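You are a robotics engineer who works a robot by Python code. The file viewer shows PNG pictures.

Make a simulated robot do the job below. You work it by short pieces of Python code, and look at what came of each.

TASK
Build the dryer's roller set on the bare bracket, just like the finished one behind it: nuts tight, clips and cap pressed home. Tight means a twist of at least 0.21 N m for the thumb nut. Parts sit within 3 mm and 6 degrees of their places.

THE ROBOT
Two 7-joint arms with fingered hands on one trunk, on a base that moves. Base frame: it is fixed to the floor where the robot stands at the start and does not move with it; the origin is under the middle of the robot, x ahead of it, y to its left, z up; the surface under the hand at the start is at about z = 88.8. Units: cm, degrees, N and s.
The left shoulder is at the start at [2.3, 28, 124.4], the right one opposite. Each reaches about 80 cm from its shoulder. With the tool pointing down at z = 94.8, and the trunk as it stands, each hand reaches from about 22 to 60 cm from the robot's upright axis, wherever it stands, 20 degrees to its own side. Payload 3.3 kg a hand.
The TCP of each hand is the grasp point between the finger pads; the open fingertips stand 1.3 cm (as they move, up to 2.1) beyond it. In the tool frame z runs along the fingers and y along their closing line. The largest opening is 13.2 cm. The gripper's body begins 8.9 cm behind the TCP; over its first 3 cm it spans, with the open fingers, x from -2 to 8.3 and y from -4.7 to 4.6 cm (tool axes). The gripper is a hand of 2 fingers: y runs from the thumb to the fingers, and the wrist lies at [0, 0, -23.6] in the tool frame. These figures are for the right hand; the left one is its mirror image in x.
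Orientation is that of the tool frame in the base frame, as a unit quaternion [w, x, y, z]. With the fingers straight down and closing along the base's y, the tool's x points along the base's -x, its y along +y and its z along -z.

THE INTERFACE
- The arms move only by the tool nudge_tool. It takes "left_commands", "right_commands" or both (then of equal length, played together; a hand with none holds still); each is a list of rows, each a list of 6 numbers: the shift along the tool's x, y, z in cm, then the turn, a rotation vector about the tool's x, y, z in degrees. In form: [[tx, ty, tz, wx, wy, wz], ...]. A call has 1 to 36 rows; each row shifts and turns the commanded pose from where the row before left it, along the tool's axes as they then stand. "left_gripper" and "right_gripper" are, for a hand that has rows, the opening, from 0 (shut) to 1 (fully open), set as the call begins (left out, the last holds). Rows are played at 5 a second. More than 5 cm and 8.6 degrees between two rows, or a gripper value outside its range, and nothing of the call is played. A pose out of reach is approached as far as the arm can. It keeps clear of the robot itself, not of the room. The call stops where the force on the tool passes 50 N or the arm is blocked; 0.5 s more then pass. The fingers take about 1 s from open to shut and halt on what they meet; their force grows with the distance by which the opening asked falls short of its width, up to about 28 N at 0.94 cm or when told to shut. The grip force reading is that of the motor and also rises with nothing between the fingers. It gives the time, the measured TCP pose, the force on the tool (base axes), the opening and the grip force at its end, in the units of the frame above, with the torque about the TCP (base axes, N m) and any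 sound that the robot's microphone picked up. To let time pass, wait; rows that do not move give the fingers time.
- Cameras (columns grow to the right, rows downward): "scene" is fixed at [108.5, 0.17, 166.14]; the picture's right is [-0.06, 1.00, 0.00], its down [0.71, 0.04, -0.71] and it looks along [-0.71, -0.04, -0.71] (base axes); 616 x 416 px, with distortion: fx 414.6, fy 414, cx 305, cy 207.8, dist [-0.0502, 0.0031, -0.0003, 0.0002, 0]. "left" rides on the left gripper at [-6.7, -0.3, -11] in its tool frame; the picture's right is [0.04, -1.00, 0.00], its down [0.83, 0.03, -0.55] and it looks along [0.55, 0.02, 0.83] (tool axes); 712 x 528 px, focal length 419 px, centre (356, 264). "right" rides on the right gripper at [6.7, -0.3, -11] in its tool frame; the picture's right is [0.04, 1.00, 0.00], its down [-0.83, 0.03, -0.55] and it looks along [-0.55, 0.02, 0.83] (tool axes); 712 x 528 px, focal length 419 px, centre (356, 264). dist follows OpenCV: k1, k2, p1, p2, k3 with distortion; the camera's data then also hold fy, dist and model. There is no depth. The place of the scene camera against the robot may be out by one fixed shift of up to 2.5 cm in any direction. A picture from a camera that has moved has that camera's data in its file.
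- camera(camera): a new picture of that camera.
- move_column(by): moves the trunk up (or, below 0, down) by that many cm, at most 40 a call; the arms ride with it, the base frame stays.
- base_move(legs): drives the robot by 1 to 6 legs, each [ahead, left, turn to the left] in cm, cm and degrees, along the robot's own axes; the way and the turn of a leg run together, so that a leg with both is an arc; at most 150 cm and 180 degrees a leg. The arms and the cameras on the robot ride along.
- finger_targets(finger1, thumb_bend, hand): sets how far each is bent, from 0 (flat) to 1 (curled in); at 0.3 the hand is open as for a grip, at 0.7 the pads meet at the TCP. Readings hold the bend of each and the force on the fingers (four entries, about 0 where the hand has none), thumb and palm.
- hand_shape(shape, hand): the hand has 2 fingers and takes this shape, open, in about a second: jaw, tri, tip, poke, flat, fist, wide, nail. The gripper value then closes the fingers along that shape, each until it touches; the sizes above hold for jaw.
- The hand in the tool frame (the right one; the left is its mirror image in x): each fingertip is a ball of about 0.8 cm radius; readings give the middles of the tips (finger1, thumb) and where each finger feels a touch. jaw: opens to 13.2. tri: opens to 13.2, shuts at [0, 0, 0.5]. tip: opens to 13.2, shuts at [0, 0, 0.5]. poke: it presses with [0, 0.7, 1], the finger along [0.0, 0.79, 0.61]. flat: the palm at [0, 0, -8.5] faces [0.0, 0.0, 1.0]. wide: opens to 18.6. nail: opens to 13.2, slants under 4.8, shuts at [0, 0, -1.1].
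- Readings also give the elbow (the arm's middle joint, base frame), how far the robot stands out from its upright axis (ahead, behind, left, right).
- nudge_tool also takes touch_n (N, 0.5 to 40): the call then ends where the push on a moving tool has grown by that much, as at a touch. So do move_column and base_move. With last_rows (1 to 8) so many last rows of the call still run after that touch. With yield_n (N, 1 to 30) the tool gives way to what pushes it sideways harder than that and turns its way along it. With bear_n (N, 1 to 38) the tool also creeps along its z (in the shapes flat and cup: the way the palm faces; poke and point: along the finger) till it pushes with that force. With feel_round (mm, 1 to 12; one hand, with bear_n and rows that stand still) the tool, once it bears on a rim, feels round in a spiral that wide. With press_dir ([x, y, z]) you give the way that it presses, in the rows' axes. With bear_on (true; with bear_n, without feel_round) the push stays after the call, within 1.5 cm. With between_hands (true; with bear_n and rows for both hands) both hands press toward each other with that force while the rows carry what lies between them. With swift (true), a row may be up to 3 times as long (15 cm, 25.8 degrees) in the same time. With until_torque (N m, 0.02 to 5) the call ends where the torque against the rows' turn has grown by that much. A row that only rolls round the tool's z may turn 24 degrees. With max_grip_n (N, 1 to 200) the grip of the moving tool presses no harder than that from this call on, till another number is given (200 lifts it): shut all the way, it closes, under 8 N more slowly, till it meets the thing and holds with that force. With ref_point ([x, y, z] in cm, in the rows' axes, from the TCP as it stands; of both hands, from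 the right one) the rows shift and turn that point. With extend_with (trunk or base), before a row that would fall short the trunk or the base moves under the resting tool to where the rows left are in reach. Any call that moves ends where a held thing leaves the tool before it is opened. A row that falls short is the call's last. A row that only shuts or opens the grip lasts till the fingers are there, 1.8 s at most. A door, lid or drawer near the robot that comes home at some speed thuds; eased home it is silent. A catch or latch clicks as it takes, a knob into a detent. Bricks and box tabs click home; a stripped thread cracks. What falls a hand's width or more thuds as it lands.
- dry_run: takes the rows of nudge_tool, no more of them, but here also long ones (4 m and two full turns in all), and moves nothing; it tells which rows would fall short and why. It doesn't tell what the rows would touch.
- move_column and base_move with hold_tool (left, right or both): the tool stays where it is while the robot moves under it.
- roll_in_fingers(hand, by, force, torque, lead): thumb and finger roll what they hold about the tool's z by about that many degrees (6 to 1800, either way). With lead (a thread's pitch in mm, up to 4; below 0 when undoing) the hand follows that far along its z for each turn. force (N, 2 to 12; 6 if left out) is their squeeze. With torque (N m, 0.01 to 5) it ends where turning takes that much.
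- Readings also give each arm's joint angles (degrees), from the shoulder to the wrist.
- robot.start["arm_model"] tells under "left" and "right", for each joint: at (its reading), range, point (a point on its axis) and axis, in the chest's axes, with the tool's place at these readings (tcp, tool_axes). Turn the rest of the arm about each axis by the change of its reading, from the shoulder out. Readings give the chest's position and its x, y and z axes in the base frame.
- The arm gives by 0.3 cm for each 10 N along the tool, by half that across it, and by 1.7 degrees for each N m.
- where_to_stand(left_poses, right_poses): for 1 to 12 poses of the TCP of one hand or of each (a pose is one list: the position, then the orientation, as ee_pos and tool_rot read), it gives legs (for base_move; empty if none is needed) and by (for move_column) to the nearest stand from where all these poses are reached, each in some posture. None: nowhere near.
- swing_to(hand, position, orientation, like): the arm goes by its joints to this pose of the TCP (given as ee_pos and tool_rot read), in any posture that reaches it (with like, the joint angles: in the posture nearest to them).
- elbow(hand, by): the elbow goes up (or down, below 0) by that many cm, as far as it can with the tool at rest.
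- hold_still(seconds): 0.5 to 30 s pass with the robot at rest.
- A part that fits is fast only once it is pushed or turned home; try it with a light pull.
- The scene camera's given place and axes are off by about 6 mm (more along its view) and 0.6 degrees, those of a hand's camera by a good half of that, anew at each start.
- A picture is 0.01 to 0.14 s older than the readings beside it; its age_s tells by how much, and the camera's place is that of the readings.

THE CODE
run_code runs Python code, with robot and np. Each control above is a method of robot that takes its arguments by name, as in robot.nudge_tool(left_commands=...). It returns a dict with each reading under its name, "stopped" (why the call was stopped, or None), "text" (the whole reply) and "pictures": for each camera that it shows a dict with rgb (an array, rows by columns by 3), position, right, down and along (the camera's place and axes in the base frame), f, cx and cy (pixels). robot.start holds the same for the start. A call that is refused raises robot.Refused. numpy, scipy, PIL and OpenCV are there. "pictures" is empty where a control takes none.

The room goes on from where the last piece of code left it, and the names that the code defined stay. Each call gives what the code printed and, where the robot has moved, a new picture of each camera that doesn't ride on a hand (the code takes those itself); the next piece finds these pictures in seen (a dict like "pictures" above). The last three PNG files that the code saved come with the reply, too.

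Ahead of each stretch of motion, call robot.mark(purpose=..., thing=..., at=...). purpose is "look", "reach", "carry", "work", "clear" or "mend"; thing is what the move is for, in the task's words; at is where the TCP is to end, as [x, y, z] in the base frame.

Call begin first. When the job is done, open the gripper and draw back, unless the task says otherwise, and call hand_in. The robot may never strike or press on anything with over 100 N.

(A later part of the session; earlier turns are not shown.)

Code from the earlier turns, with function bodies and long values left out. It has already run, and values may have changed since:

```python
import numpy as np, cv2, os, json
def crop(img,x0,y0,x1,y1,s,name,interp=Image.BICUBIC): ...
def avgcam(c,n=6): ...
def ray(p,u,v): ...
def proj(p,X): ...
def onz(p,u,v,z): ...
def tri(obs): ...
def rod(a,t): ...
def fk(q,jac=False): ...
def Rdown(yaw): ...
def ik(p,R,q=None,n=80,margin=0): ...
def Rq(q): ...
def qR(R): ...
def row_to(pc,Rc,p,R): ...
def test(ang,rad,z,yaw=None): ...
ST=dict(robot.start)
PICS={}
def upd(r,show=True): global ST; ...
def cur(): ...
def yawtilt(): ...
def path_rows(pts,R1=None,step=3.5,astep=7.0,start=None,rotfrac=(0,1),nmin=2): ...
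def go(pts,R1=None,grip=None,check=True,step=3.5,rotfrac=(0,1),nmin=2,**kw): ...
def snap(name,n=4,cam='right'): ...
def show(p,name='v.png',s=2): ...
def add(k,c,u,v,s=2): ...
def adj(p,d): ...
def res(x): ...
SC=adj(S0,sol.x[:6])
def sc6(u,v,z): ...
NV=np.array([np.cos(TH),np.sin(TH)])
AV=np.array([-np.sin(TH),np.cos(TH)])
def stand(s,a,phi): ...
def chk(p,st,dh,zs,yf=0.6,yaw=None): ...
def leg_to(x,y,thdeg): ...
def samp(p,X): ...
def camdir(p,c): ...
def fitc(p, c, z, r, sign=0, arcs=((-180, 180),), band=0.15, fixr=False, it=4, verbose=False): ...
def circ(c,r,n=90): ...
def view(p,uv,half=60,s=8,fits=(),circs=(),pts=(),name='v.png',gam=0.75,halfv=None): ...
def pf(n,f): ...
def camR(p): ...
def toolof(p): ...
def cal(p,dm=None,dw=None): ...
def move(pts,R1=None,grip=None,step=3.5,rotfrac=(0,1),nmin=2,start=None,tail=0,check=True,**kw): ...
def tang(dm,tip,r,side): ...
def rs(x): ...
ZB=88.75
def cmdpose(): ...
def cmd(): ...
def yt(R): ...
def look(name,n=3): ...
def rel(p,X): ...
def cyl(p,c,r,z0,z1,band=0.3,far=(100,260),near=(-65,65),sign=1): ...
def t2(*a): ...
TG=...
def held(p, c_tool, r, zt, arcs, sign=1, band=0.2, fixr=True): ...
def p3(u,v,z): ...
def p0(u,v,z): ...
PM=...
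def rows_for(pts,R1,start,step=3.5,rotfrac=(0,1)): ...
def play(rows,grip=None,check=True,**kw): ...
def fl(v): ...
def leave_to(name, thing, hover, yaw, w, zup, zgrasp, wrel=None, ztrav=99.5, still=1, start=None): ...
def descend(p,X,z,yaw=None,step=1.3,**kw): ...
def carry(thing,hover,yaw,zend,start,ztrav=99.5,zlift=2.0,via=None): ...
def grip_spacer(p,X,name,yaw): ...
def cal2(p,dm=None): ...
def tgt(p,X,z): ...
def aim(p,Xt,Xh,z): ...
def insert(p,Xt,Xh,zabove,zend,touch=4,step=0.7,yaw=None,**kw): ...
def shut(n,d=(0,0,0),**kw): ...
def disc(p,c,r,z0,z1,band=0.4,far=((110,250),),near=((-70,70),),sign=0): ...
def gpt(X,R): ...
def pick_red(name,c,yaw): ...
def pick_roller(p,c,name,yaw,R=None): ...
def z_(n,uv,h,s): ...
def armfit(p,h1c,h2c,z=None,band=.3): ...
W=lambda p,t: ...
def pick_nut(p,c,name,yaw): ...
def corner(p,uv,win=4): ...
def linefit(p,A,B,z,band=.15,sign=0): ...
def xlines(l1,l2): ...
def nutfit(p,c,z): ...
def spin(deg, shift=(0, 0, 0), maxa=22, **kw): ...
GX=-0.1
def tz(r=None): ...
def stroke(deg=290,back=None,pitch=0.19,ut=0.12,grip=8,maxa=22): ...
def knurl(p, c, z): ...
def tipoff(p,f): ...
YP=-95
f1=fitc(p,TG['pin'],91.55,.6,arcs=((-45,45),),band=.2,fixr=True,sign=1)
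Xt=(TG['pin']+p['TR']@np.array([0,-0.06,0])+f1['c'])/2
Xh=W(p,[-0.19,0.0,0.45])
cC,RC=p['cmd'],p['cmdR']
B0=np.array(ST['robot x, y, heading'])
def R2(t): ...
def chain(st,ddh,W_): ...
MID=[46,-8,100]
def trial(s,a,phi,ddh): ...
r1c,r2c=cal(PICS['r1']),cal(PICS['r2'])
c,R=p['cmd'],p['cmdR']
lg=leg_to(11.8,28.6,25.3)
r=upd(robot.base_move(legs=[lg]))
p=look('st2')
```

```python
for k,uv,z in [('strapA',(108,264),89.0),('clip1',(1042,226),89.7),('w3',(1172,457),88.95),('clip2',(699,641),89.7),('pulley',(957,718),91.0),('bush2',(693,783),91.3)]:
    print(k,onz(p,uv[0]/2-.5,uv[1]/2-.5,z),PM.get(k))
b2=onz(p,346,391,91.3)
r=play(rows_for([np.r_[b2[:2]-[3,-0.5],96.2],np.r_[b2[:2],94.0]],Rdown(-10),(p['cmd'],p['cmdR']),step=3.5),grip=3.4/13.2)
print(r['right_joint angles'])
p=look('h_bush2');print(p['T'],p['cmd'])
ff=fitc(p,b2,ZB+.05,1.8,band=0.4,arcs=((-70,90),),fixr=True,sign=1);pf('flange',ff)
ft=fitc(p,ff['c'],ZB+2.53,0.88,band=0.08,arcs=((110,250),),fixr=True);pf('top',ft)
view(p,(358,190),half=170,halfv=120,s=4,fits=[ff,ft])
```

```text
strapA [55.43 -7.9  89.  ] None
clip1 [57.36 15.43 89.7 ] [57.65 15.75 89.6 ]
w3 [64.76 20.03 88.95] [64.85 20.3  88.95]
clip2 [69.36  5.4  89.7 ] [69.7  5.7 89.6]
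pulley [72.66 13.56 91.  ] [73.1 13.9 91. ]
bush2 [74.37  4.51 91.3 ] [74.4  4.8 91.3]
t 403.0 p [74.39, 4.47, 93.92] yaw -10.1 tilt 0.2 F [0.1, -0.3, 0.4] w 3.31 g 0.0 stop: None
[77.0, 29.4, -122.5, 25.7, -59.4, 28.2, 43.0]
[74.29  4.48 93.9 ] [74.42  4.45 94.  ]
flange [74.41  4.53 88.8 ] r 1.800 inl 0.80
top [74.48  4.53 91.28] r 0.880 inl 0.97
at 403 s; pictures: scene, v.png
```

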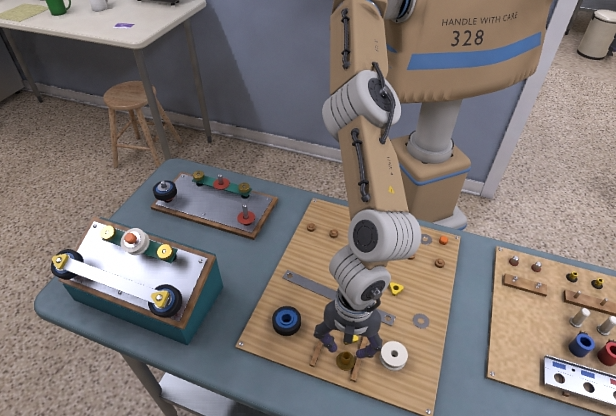

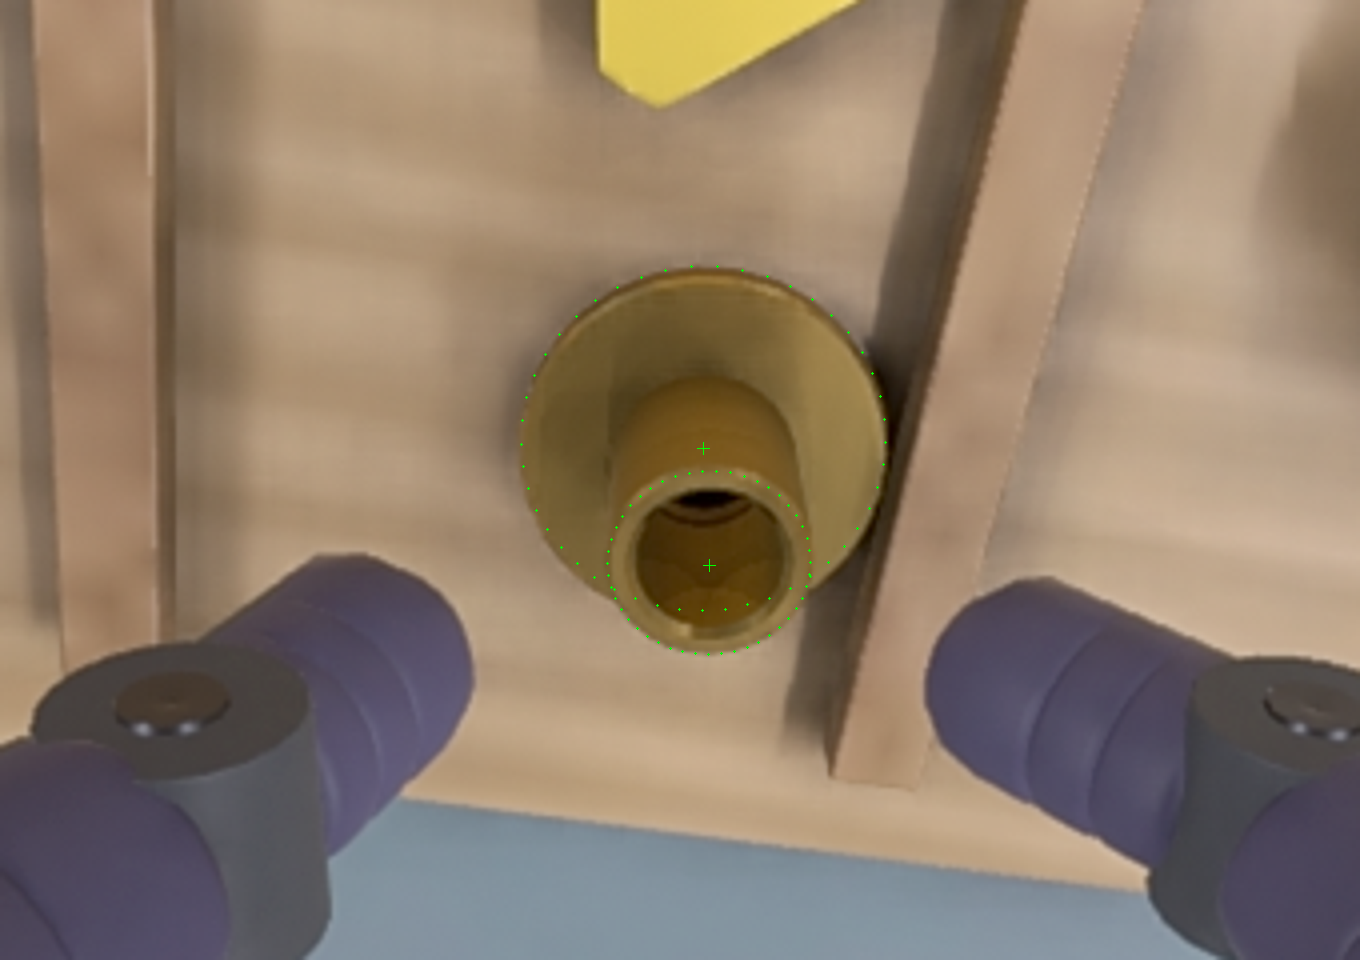

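```python
cb=(ff['c']+ft['c'])/2
tg=descend(p,gpt(cb,Rdown(-10)),91.12,-10);print(ST['right_joint angles'],ST['chest position'])
p=look('g_bush2');f=fitc(p,cb,ZB+.05,1.8,band=0.25,arcs=((-70,70),),fixr=True,sign=1);pf('flange',f);print(rel(p,f['c']),p['T'],p['cmd'])
view(p,(360,225),half=140,halfv=90,s=5,fits=[f],circs=[(f['c']+[0,0,2.5],0.88)])
```

```text
t 404.1 p [74.22, 4.48, 91.0] yaw -10.1 tilt 0.2 F [-0.3, -0.2, 0.2] w 3.31 g 0.0 stop: None
[73.2, 25.3, -130.3, 19.4, -53.1, 36.0, 47.6] [12.39, 28.81, 138.21]
flange [74.53  4.43 88.8 ] r 1.800 inl 0.86
[-0.25 -0.09  2.29] [74.31  4.55 91.09] [74.35  4.54 91.12]
at 404 s; pictures: scene, v.png
```

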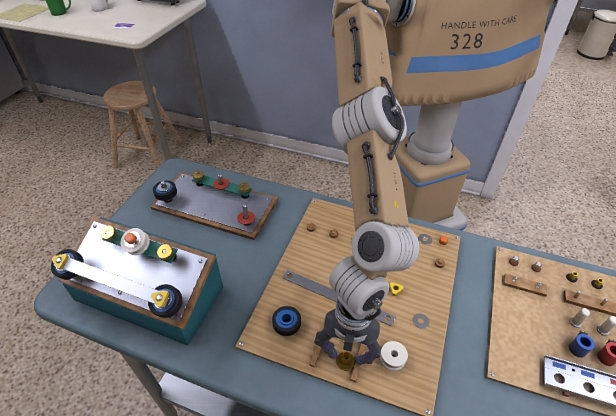

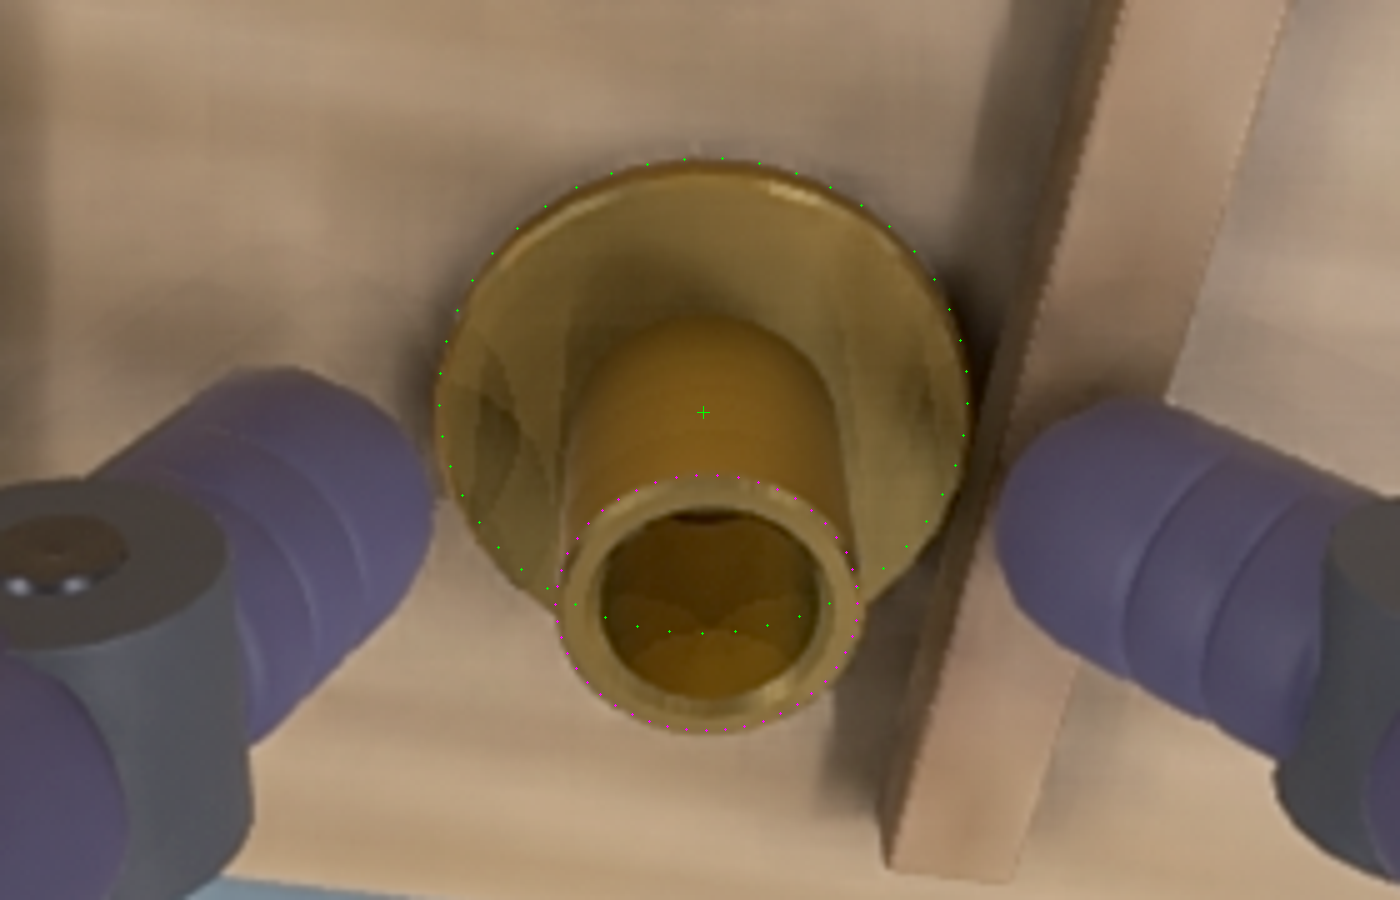

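```python
play([[-0.14,-0.03,0,0,0,0]],check=False)
shut(10);q=look('c_bush2')
f=fitc(q,f['c'],ZB+.05,1.8,band=0.25,arcs=((-70,70),),fixr=True,sign=1);ht=rel(q,f['c']);print(ht,f['inl'])
assert 1.1<ST['right_width']<1.9
c=q['cmd'];YB=-40;OFF2=np.array([-0.2,-0.25,0])
r=carry('brass bushing',np.r_[(TG['postB']+OFF2)[:2],99.2],YB,93.8,(q['cmd'],q['cmdR']),via=[c+[0,0,2],c+[-4,-1.5,6.5],[56,-6,100.3],[43,-18,100.3]])
p=look('h_postB_bush');print(p['T'],p['cmd'],p['tcp'],r.get('right_touch'))
f1=fitc(p,TG['postB']+OFF2,91.25,2.2,arcs=((-80,80),),band=0.5,fixr=True);pf('red',f1);print(rel(p,f1['c']))
f2=fitc(p,f1['c'],91.48,0.6,arcs=((-70,70),),band=0.12,fixr=True);pf('post',f2);print(rel(p,f2['c']))
hb=held(p,ht,1.8,ht[2],((-70,70),),sign=0,band=0.15);hh=held(p,ht,0.88,ht[2]-2.5,((110,250),),sign=0,band=0.1);print(hb['t'],hh['t'],hb['inl'],hh['inl'])
view(p,(360,195),half=130,halfv=110,s=5,fits=[f1,f2,hb,hh])
```

```text
t 404.5 p [74.47, 4.54, 91.2] yaw -10.3 tilt 0.2 F [0.2, 0.0, -0.1] w 3.31 g 0.0 stop: None
t 405.9 p [74.39, 4.56, 91.13] yaw -10.2 tilt 0.2 F [-0.1, -0.1, -0.5] w 1.34 g 10.2 stop: None
[[0.05, 1.28, 0.46], [0.04, -1.52, 0.43]] [[-0.01, 0.83, 0.54], [-0.08, -0.89, 0.43]]
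[-0.08 -0.09  2.29] 0.8857142857142857
t 410.3 p [40.46, -19.73, 99.27] yaw -40.0 tilt 0.2 F [-0.5, -0.3, -0.5] w 1.34 g 10.5 stop: None
[ 40.45 -19.71  99.25] [ 40.41 -19.78  99.19] [ 40.46 -19.73  99.27] [[0.0, 0.83, 0.52], [-0.02, -0.91, 0.46]]
red [ 40.38 -19.79  91.25] r 2.200 inl 0.93
[-0.04 -0.12  8.  ]
post [ 40.26 -19.7   91.48] r 0.600 inl 0.74
[ 0.11 -0.13  7.77]
[-0.25 -0.1   2.29] [-0.1  -0.07 -0.21] 0.8285714285714286 1.0
at 410 s; pictures: scene, v.png
```

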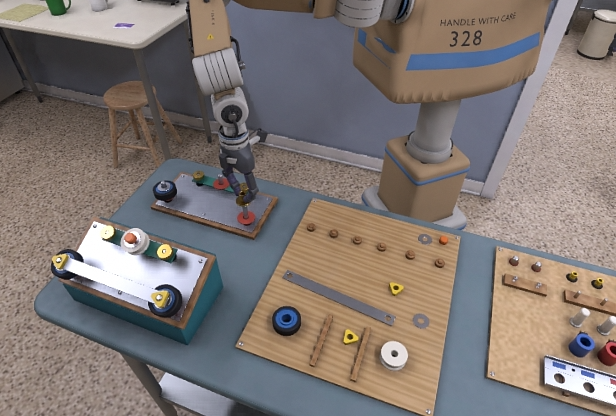

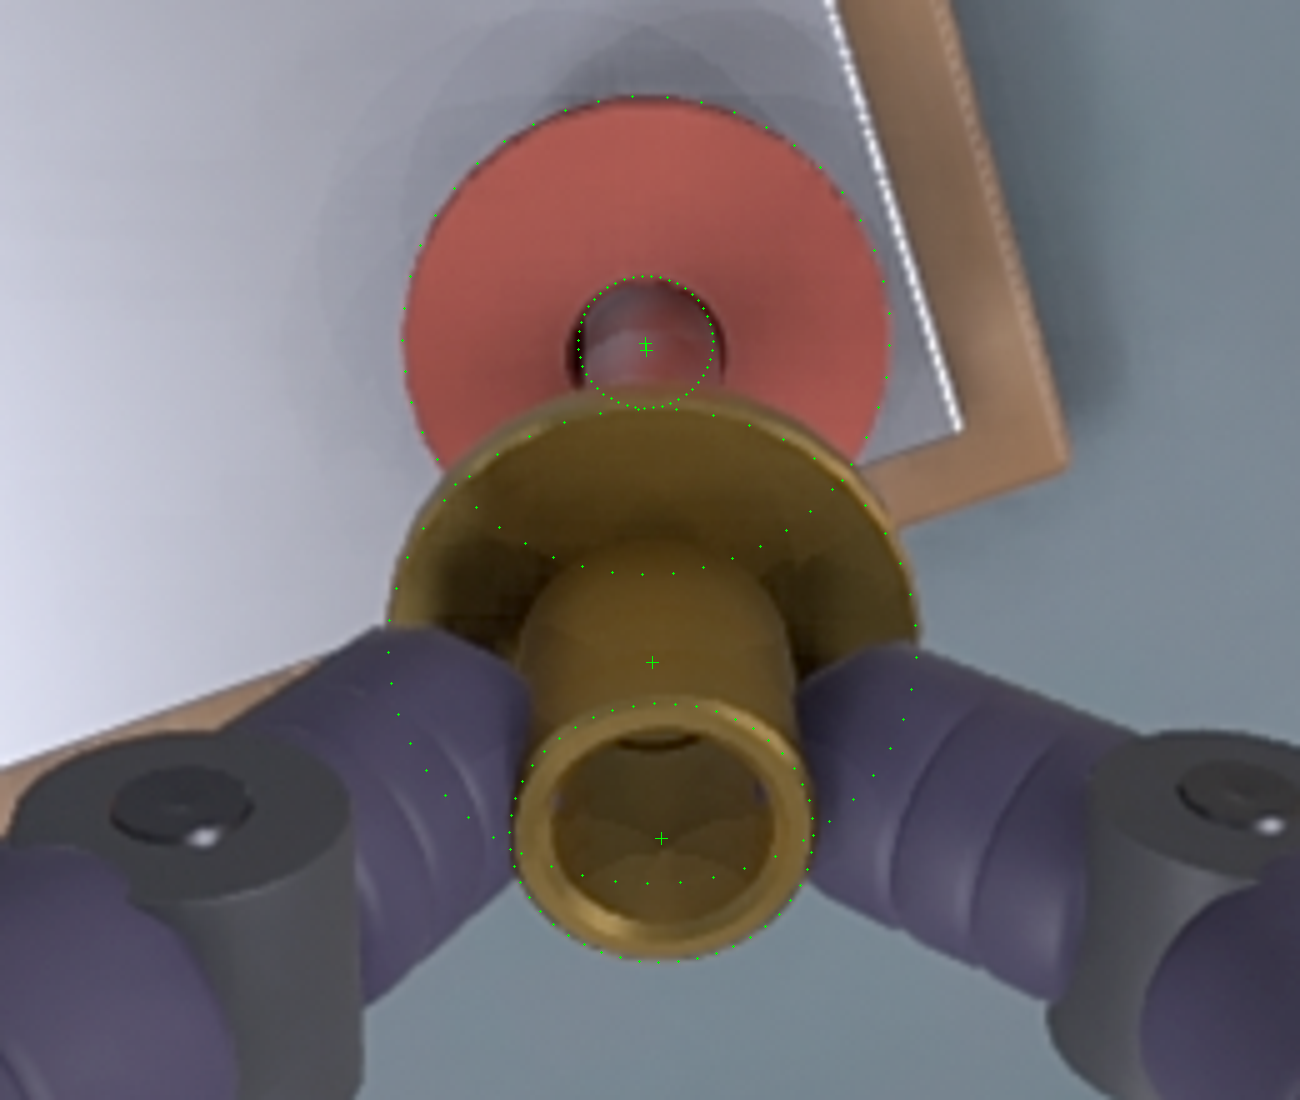

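```python
import inspect
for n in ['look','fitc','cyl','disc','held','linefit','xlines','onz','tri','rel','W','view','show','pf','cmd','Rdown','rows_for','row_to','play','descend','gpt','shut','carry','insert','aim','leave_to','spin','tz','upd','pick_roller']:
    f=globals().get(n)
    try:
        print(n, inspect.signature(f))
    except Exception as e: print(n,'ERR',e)
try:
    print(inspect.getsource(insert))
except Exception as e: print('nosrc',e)
print(cmd())
print(p.keys())
print(PM); print(TG); print(ST)
```

```text
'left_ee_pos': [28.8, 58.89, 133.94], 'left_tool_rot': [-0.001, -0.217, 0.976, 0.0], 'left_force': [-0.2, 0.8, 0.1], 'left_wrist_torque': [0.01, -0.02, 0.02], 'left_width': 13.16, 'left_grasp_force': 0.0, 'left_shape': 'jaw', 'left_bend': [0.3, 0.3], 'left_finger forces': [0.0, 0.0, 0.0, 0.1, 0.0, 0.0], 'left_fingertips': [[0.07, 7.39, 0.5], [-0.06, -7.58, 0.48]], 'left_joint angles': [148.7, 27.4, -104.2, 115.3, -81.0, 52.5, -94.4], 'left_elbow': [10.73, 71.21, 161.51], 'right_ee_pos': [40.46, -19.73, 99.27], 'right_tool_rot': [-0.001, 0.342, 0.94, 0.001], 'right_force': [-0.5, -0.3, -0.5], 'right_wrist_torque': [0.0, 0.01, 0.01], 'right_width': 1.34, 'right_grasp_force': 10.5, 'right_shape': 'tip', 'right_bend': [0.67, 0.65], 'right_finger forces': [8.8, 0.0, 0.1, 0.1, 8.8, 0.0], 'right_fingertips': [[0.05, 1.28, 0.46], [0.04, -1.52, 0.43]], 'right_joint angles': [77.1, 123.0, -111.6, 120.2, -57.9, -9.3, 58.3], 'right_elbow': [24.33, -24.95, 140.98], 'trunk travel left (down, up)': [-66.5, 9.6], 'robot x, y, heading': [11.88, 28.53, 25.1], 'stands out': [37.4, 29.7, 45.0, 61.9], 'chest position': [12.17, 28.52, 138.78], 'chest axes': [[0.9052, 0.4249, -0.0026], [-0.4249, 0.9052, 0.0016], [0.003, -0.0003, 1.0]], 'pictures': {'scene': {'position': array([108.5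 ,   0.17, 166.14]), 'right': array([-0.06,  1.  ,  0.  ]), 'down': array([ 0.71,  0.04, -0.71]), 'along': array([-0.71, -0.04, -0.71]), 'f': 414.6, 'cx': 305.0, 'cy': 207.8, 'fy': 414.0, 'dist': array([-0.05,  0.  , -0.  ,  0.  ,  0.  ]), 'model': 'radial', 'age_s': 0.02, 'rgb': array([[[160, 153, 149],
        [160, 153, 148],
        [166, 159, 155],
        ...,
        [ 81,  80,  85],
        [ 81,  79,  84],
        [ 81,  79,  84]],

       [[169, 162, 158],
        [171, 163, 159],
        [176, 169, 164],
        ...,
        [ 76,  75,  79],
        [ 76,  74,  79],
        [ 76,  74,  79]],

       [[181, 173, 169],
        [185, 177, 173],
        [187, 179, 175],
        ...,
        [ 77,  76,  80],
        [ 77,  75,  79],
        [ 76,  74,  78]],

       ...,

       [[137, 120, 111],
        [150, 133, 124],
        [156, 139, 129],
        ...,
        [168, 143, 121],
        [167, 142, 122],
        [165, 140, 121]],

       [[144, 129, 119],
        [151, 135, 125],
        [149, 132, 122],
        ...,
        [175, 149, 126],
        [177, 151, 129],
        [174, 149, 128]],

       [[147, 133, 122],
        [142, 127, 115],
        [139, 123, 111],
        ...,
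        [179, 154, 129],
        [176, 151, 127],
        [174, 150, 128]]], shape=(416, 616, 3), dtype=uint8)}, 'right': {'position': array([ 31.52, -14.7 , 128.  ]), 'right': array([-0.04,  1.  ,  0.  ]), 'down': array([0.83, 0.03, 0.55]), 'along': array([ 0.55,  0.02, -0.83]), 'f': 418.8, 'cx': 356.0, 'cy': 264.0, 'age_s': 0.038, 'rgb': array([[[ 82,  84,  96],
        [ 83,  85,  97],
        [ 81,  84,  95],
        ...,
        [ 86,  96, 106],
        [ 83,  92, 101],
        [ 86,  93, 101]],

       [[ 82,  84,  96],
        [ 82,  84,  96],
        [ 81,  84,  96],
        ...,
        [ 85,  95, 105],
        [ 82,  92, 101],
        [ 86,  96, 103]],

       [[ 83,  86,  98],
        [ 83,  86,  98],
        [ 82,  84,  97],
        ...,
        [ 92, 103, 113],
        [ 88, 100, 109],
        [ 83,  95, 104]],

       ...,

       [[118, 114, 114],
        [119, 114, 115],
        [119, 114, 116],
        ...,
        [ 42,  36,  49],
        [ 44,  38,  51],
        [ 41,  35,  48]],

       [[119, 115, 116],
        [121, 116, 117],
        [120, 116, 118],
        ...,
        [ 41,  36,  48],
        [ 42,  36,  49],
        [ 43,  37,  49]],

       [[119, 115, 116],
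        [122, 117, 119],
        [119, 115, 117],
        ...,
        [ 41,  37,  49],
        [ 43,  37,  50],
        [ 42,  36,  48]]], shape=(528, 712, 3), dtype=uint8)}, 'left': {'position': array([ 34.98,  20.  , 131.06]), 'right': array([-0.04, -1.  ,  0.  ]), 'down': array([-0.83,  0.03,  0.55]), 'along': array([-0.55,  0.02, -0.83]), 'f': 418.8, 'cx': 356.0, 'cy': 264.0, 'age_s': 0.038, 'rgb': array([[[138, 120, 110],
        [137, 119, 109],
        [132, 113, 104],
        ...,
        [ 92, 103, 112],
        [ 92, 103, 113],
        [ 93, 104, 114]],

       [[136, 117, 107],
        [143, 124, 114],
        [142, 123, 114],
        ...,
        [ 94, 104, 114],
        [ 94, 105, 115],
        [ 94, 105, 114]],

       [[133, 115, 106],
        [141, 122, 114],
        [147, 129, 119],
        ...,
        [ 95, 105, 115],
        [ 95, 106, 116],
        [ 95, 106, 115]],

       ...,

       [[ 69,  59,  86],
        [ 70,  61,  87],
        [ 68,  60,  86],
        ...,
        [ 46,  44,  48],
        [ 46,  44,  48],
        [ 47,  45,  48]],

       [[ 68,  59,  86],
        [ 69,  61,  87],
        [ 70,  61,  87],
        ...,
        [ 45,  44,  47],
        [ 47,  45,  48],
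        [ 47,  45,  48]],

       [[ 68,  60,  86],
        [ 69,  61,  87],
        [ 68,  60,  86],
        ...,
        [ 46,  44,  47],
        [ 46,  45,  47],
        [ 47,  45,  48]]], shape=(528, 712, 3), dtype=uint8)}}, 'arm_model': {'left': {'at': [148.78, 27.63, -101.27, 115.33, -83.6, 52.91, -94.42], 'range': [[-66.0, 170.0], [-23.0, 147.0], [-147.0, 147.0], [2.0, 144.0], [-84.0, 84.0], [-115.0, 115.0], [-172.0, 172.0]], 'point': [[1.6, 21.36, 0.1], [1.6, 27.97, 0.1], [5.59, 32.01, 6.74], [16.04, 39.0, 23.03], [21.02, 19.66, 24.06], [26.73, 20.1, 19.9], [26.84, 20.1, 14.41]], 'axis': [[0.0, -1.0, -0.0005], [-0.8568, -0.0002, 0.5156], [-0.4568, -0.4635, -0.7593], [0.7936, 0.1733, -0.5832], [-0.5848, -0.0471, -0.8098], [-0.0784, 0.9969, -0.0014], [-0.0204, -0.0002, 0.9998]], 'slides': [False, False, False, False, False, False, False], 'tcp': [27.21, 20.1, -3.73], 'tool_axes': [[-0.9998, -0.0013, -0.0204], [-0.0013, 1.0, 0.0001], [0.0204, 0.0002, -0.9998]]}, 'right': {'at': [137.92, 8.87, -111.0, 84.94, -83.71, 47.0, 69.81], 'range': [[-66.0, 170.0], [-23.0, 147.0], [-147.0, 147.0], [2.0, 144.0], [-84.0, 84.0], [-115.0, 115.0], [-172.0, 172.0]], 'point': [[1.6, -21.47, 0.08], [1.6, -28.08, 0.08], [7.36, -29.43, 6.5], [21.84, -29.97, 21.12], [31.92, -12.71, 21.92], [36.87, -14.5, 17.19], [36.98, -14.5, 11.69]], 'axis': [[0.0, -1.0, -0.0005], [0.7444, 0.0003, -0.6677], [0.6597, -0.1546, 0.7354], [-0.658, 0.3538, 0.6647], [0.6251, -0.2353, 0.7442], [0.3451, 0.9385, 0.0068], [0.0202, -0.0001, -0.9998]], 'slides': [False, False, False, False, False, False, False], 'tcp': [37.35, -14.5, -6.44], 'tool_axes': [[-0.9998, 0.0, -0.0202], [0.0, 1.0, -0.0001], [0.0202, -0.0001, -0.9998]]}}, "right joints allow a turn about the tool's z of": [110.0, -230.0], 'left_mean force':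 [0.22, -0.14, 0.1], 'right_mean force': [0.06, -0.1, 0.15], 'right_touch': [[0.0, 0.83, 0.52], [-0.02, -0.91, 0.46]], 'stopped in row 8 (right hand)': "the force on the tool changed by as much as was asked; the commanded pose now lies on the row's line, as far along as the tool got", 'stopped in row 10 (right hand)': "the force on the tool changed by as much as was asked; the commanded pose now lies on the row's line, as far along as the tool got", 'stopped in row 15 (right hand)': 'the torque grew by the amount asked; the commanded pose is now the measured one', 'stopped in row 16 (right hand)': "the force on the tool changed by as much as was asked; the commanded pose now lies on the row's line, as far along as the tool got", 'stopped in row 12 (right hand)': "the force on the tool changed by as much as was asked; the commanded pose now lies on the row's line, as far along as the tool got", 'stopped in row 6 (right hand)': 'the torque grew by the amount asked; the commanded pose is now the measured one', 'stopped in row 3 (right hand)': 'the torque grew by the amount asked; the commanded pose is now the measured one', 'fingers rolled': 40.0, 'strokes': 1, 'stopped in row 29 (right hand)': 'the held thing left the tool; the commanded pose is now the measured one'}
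at 410 s; pictures: scene
```

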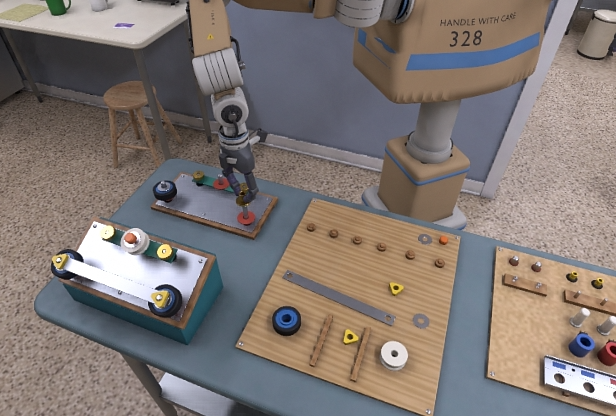

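```python
print(cmd())
print(p.keys())
print(PM); print(TG); print(YB, GX)
```

```text
(array([ 40.41, -19.78,  99.19]), array([[-0.77,  0.64,  0.  ],
       [ 0.64,  0.77,  0.  ],
       [ 0.  ,  0.  , -1.  ]]))
dict_keys(['position', 'right', 'down', 'along', 'f', 'cx', 'cy', 'age_s', 'rgb', 'tcp', 'R', 'tips', 'base', 'w', 'cmd', 'cmdR', 'T', 'TR', 'f32'])
{'sp1': array([38.01,  4.88, 90.35]), 'bush1': array([35.01, -0.59, 91.3 ]), 'nut1': array([38.72, 11.47, 90.2 ]), 'w1': array([42.58,  1.97, 89.7 ]), 'red1': array([45.97, 13.26, 89.7 ]), 'red2': array([47.93, 19.73, 89.7 ]), 'red3': array([49.88, 26.3 , 89.7 ]), 'w2': array([42.66, 24.16, 88.95]), 'cap': array([43.2, 28.2, 90.2]), 'roll1': array([49.79, -1.14, 90.9 ]), 'sp3': array([55.74,  9.65, 90.35]), 'sp4': array([60.09, 23.66, 90.35]), 'clip1': array([57.65, 15.75, 89.6 ]), 'clip2': array([69.7,  5.7, 89.6]), 'w3': array([64.85, 20.3 , 88.95]), 'roll2': array([67.1, -7. , 91. ]), 'pulley': array([73.1, 13.9, 91. ]), 'bush2': array([74.4,  4.8, 91.3]), 'arm': array([53.33, 15.42, 89.05]), 'strap': array([60.3 ,  2.87, 89.  ]), 'nut2': array([41.37, 18.29, 90.2 ])}
{'postA': array([ 33.87, -41.57,  95.85]), 'postB': array([ 40.63, -19.49,  95.85]), 'studB': array([ 31.22, -21.6 ,  92.85]), 'studA': array([ 27.27, -34.6 ,  92.85]), 'pin': array([ 29.08, -28.05,  95.  ])}
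-40 -0.1
at 410 s; pictures: scene
```

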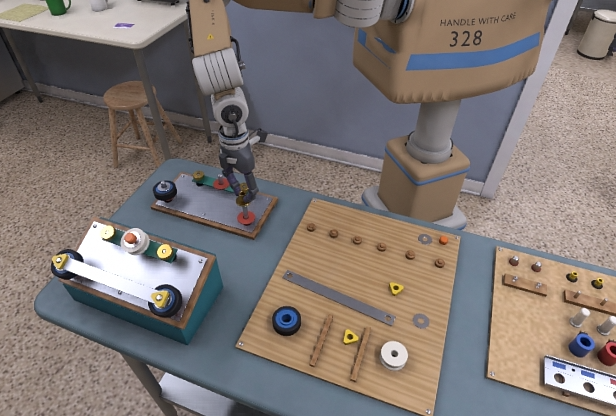

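```python
robot.mark(purpose='carry',thing='brass bushing',at=[40.35,-19.75,93.8])
r=insert(p, W(p,[0.03,-0.12,7.9]), W(p,[-0.09,-0.08,2.3]), 98.8, 93.5, step=0.5, touch=4)
p=look('s_postB_bush');show(p,'v.png',1.5);print(p['T'],p['cmd'])
```

```text
t 413.5 p [40.35, -19.65, 93.73] yaw -40.0 tilt 0.1 F [1.0, -1.8, 0.7] w 1.37 g 9.9 stop: stopped in row 12 (right hand): the force on the tool changed by as much as was asked; the commanded pose now lies on the row's line, as far along as the tool got
[ 40.36 -19.63  93.68] [ 40.27 -19.66  93.78]
at 414 s; pictures: scene, v.png
```

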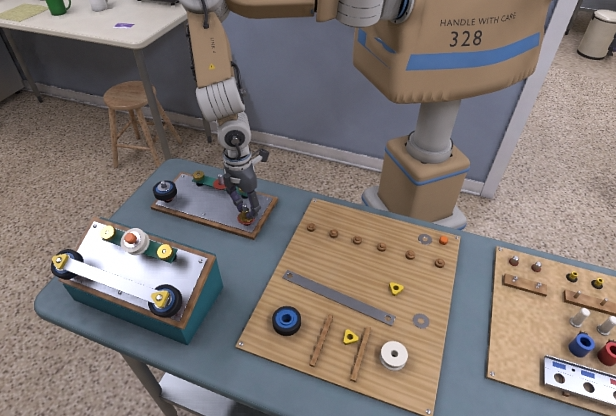

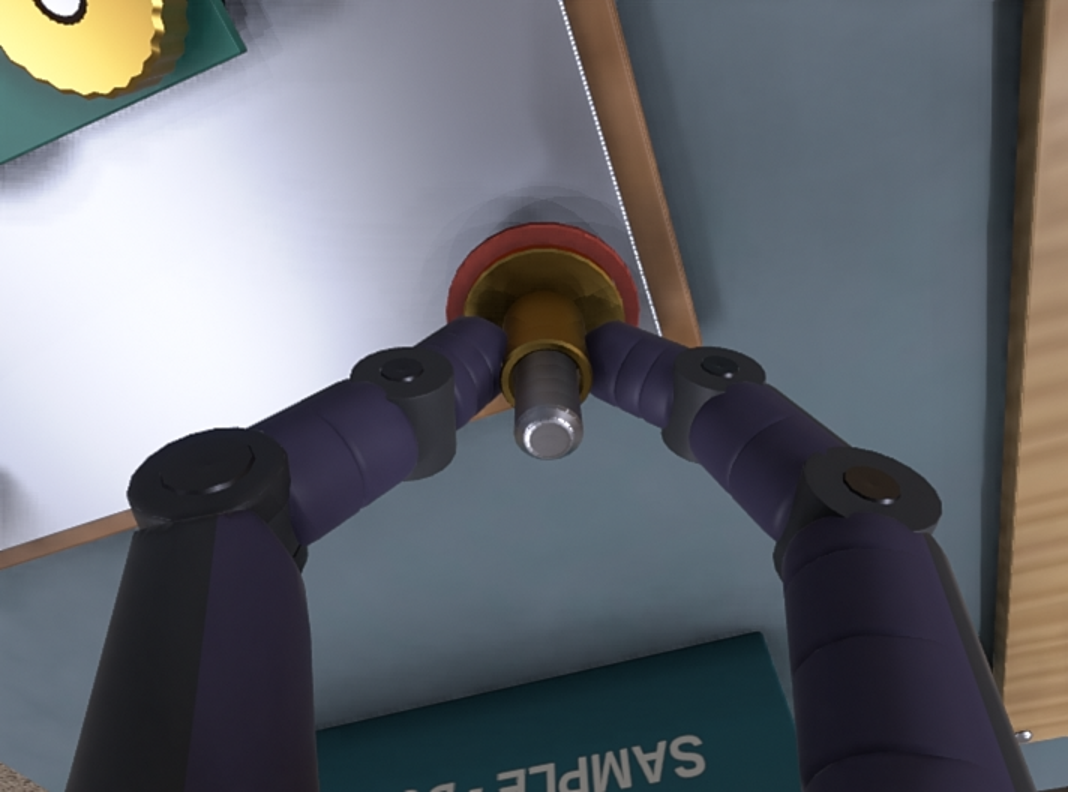

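```python
print(PICS['h_roll1']['cmd'],PICS['g_roll1']['cmd'],PICS['h_postA_roll']['cmd'],PICS['s_postA_roll']['cmd'])
f=fitc(p,W(p,[0,-0.1,-2.15]),95.85,0.4,band=0.15,fixr=False);pf('postB tip',f);print(rel(p,f['c']))
h=gpt([66.9,-7.25,95.0],Rdown(YB))
r=leave_to('brass bushing','roller',h,YB,7.2,97.6,90.45,wrel=3.6,start=(p['cmd'],p['cmdR']))
p=look('h_roll2');show(p,'v.png',1.5)
f,fb=disc(p,[66.9,-7.25],2.89,ZB+.25,ZB+2.0,sign=1)
view(p,f['uv'],120,4,fits=[f,fb],name='v2.png')
```

```text
[49.81 -1.09 94.01] [49.75 -1.   90.45] [ 33.9  -41.57  98.43] [ 33.85 -41.58  93.43]
postB tip [ 40.45 -19.67  95.85] r 0.430 inl 0.57
[-0.09  0.03 -2.17]
t 415.7 p [40.24, -19.68, 97.57] yaw -40.0 tilt 0.1 F [-0.7, 0.2, -0.8] w 3.63 g 0.0 stop: None
t 418.1 p [66.9, -7.09, 94.89] yaw -40.0 tilt 0.2 F [-1.4, 0.3, 0.4] w 7.09 g 0.0 stop: None
top [66.98 -7.57 90.75] r 2.895 inl 1.00
bot [66.97 -7.56 89.  ] r 2.890 inl 1.00
at 418 s; pictures: scene, v.png, v2.png
```

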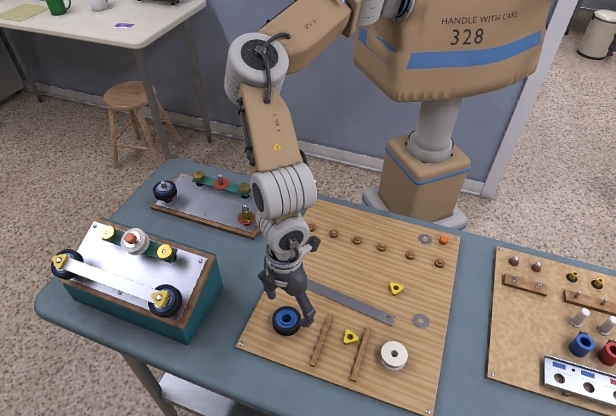

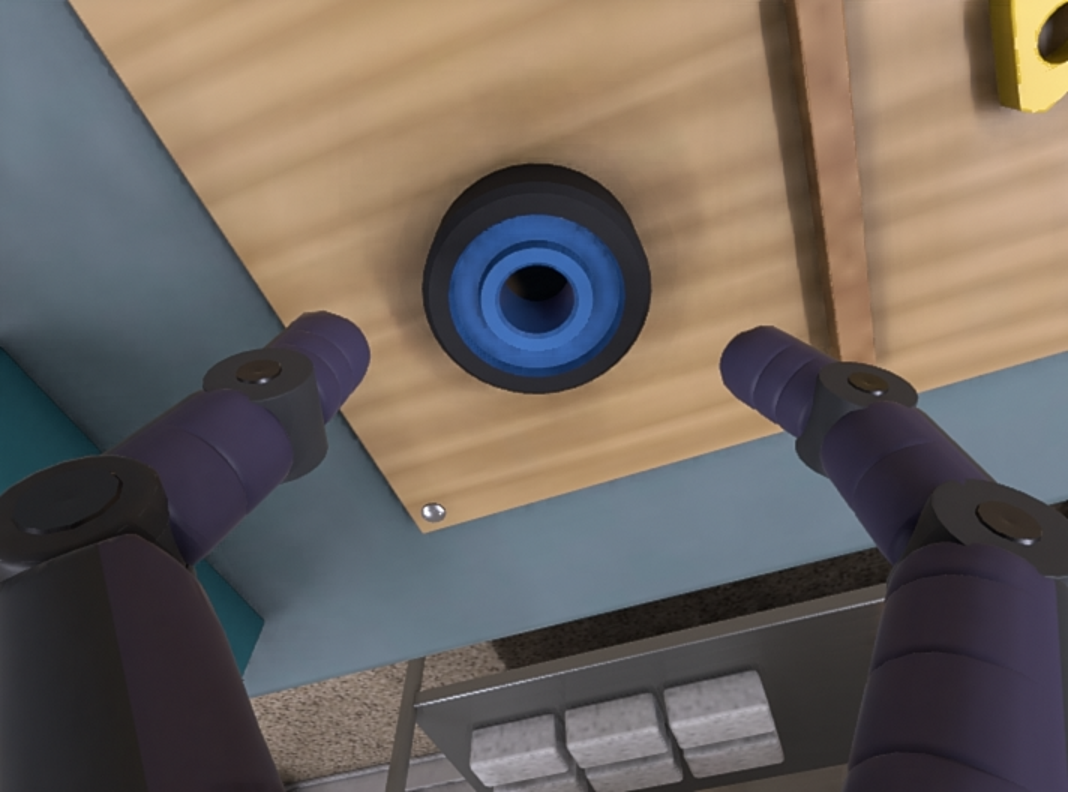

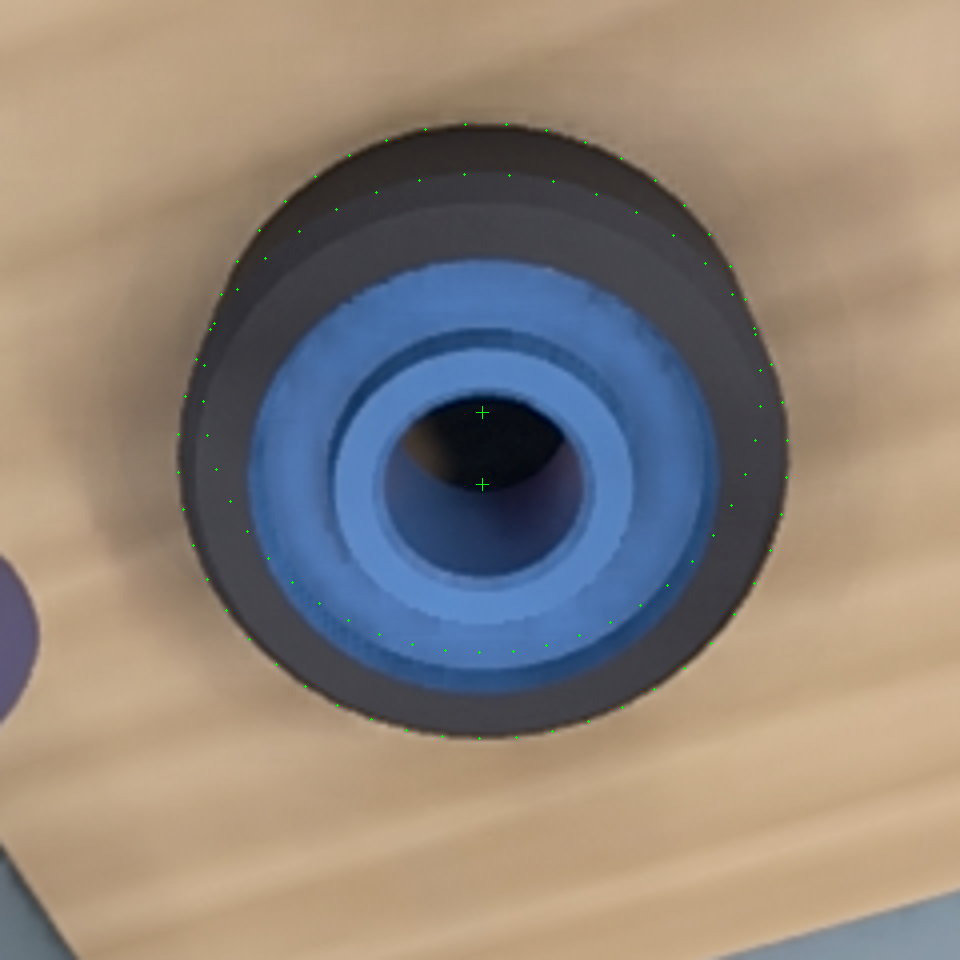

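```python
q,t=pick_roller(p,f['c'],'roll2',YB)
PB=np.array([40.42,-19.68,95.85])
h=np.r_[PB[:2]-(Rdown(YB)@np.array([t[0],t[1],0]))[:2],98.4]
r=carry('roller',h,YB,93.45,(q['cmd'],q['cmdR']),ztrav=100)
p=look('h_postB_roll');show(p,'v.png',1.5)
a=view(p,[356,290],130,4,name='v2.png')
pa=cal2(PICS['h_postA_roll']);view(pa,[356,290],130,4,name='v3.png');print(p['T'],p['cmd'],t)
```

```text
t 419.5 p [66.82, -7.54, 90.35] yaw -40.0 tilt 0.2 F [-0.5, -0.3, -1.4] w 7.09 g 0.1 stop: None
[-0.12  0.21  1.38] [66.87 -7.55 90.38] 1.0
t 420.9 p [66.87, -7.5, 90.32] yaw -40.0 tilt 0.1 F [-0.7, -0.3, -0.5] w 5.2 g 11.6 stop: None
[[0.04, 3.52, 0.47], [-0.01, -3.43, 0.49]] [[0.05, 2.97, 0.51], [-0.15, -2.81, 0.49]]
[-0.09  0.09  1.36] [-0.16  0.09 -0.4 ]
t 423.8 p [40.41, -19.76, 98.43] yaw -40.0 tilt 0.1 F [-0.1, 0.6, -0.6] w 5.15 g 11.6 stop: None
[ 40.3  -19.68  98.35] [ 40.22 -19.66  98.4 ] [-0.09  0.09  1.36]
at 424 s; pictures: scene, v.png, v2.png, v3.png
```

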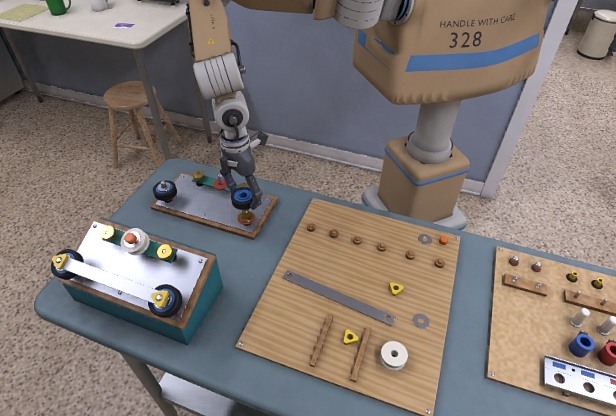

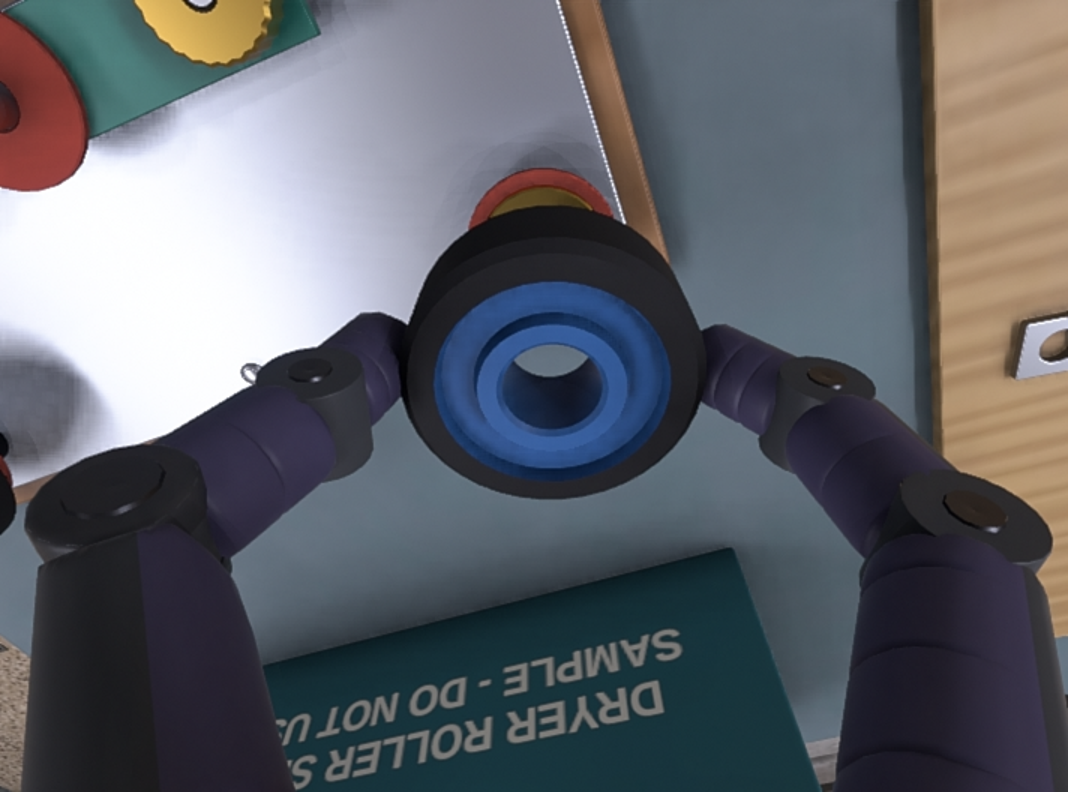

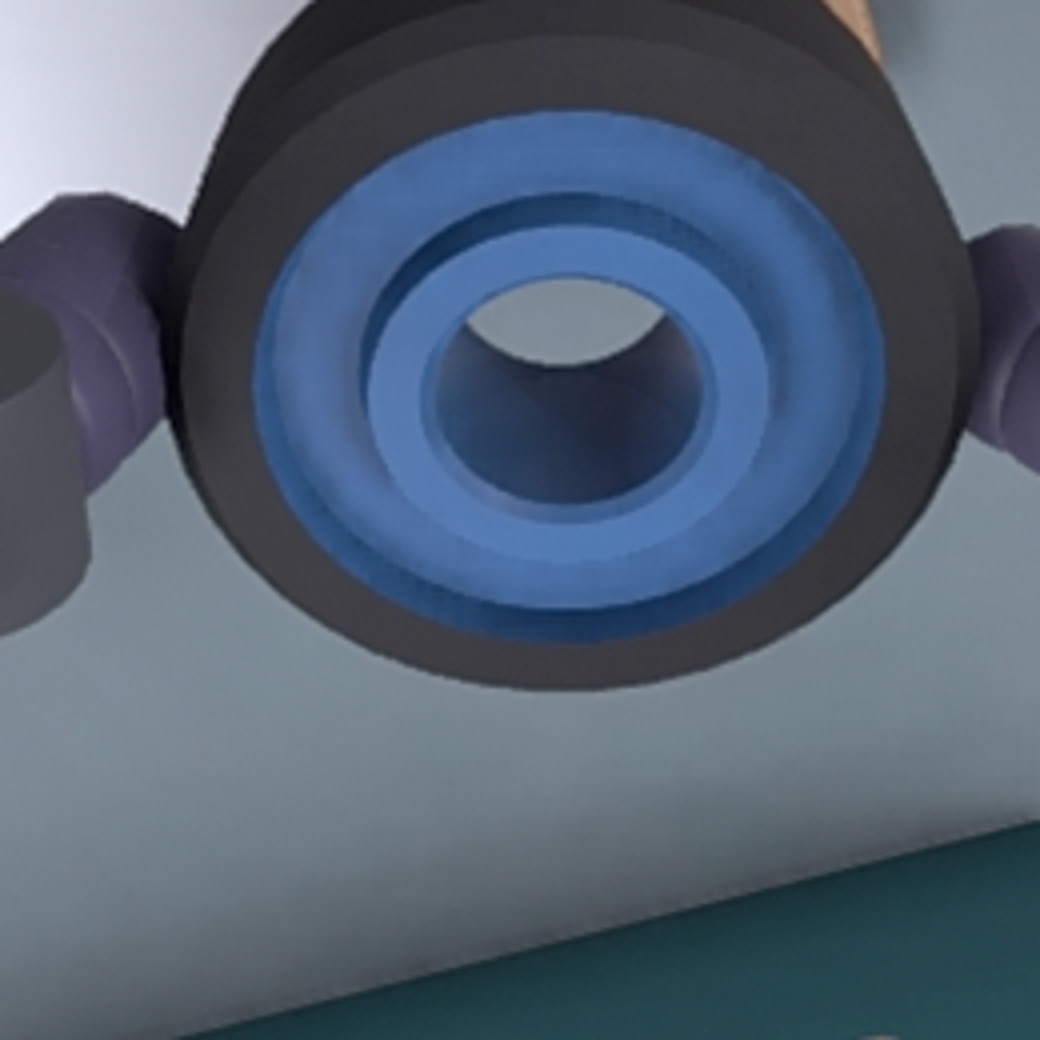

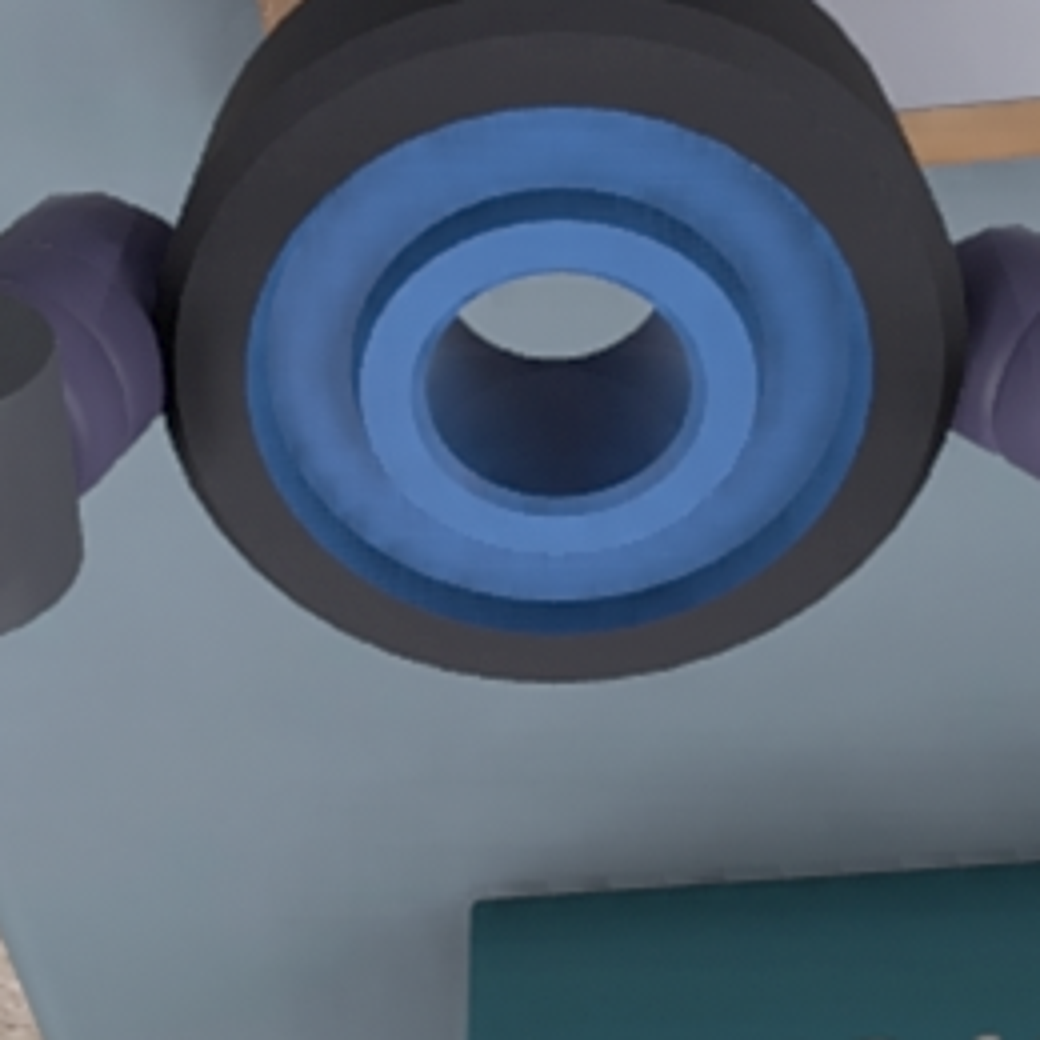

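```python
f1=fitc(p,PB,91.48,2.2,band=0.2,arcs=((-50,50),),fixr=False);pf('red',f1)
for rr in (2.15,2.2,2.25): 
    f1=fitc(p,PB,91.48,rr,band=0.15,arcs=((-50,50),),fixr=True);print(rr,rel(p,f1['c']),f1['inl'])
# what radius did the earlier full fits give?
ph=cal2(PICS['h_postB_bush']);g=fitc(ph,PB,91.48,2.2,band=0.2,arcs=((-90,90),));pf('earlier',g)
hh=held(p,[-0.12,0.09],1.3,-0.75,((-180,180),),sign=0,band=0.1,fixr=False);print(hh['t'],hh['r'],hh['inl'])
hb=held(p,[-0.12,0.09],2.89,1.38,((-60,60),),band=0.15,sign=1);print(hb['t'],hb['inl'])
ht=held(p,[-0.12,0.09],2.89,-0.38,((130,230),),band=0.15,sign=1);print(ht['t'],ht['inl'])
view(p,[360,150],80,6,halfv=50,fits=[f1],name='v.png')
```

```text
red [ 40.27 -19.65  91.48] r 2.125 inl 0.96
2.15 [-0.01 -0.02  6.87] 0.96
2.2 [-0.07 -0.01  6.87] 0.96
2.25 [-0.12 -0.    6.87] 0.84
earlier [ 40.31 -19.74  91.48] r 2.169 inl 0.87
[-0.04  0.09 -0.75] 1.3921987391940156 1.0
[-0.11  0.1   1.38] 0.9666666666666667
[-0.18  0.11 -0.38] 1.0
at 424 s; pictures: v.png
```

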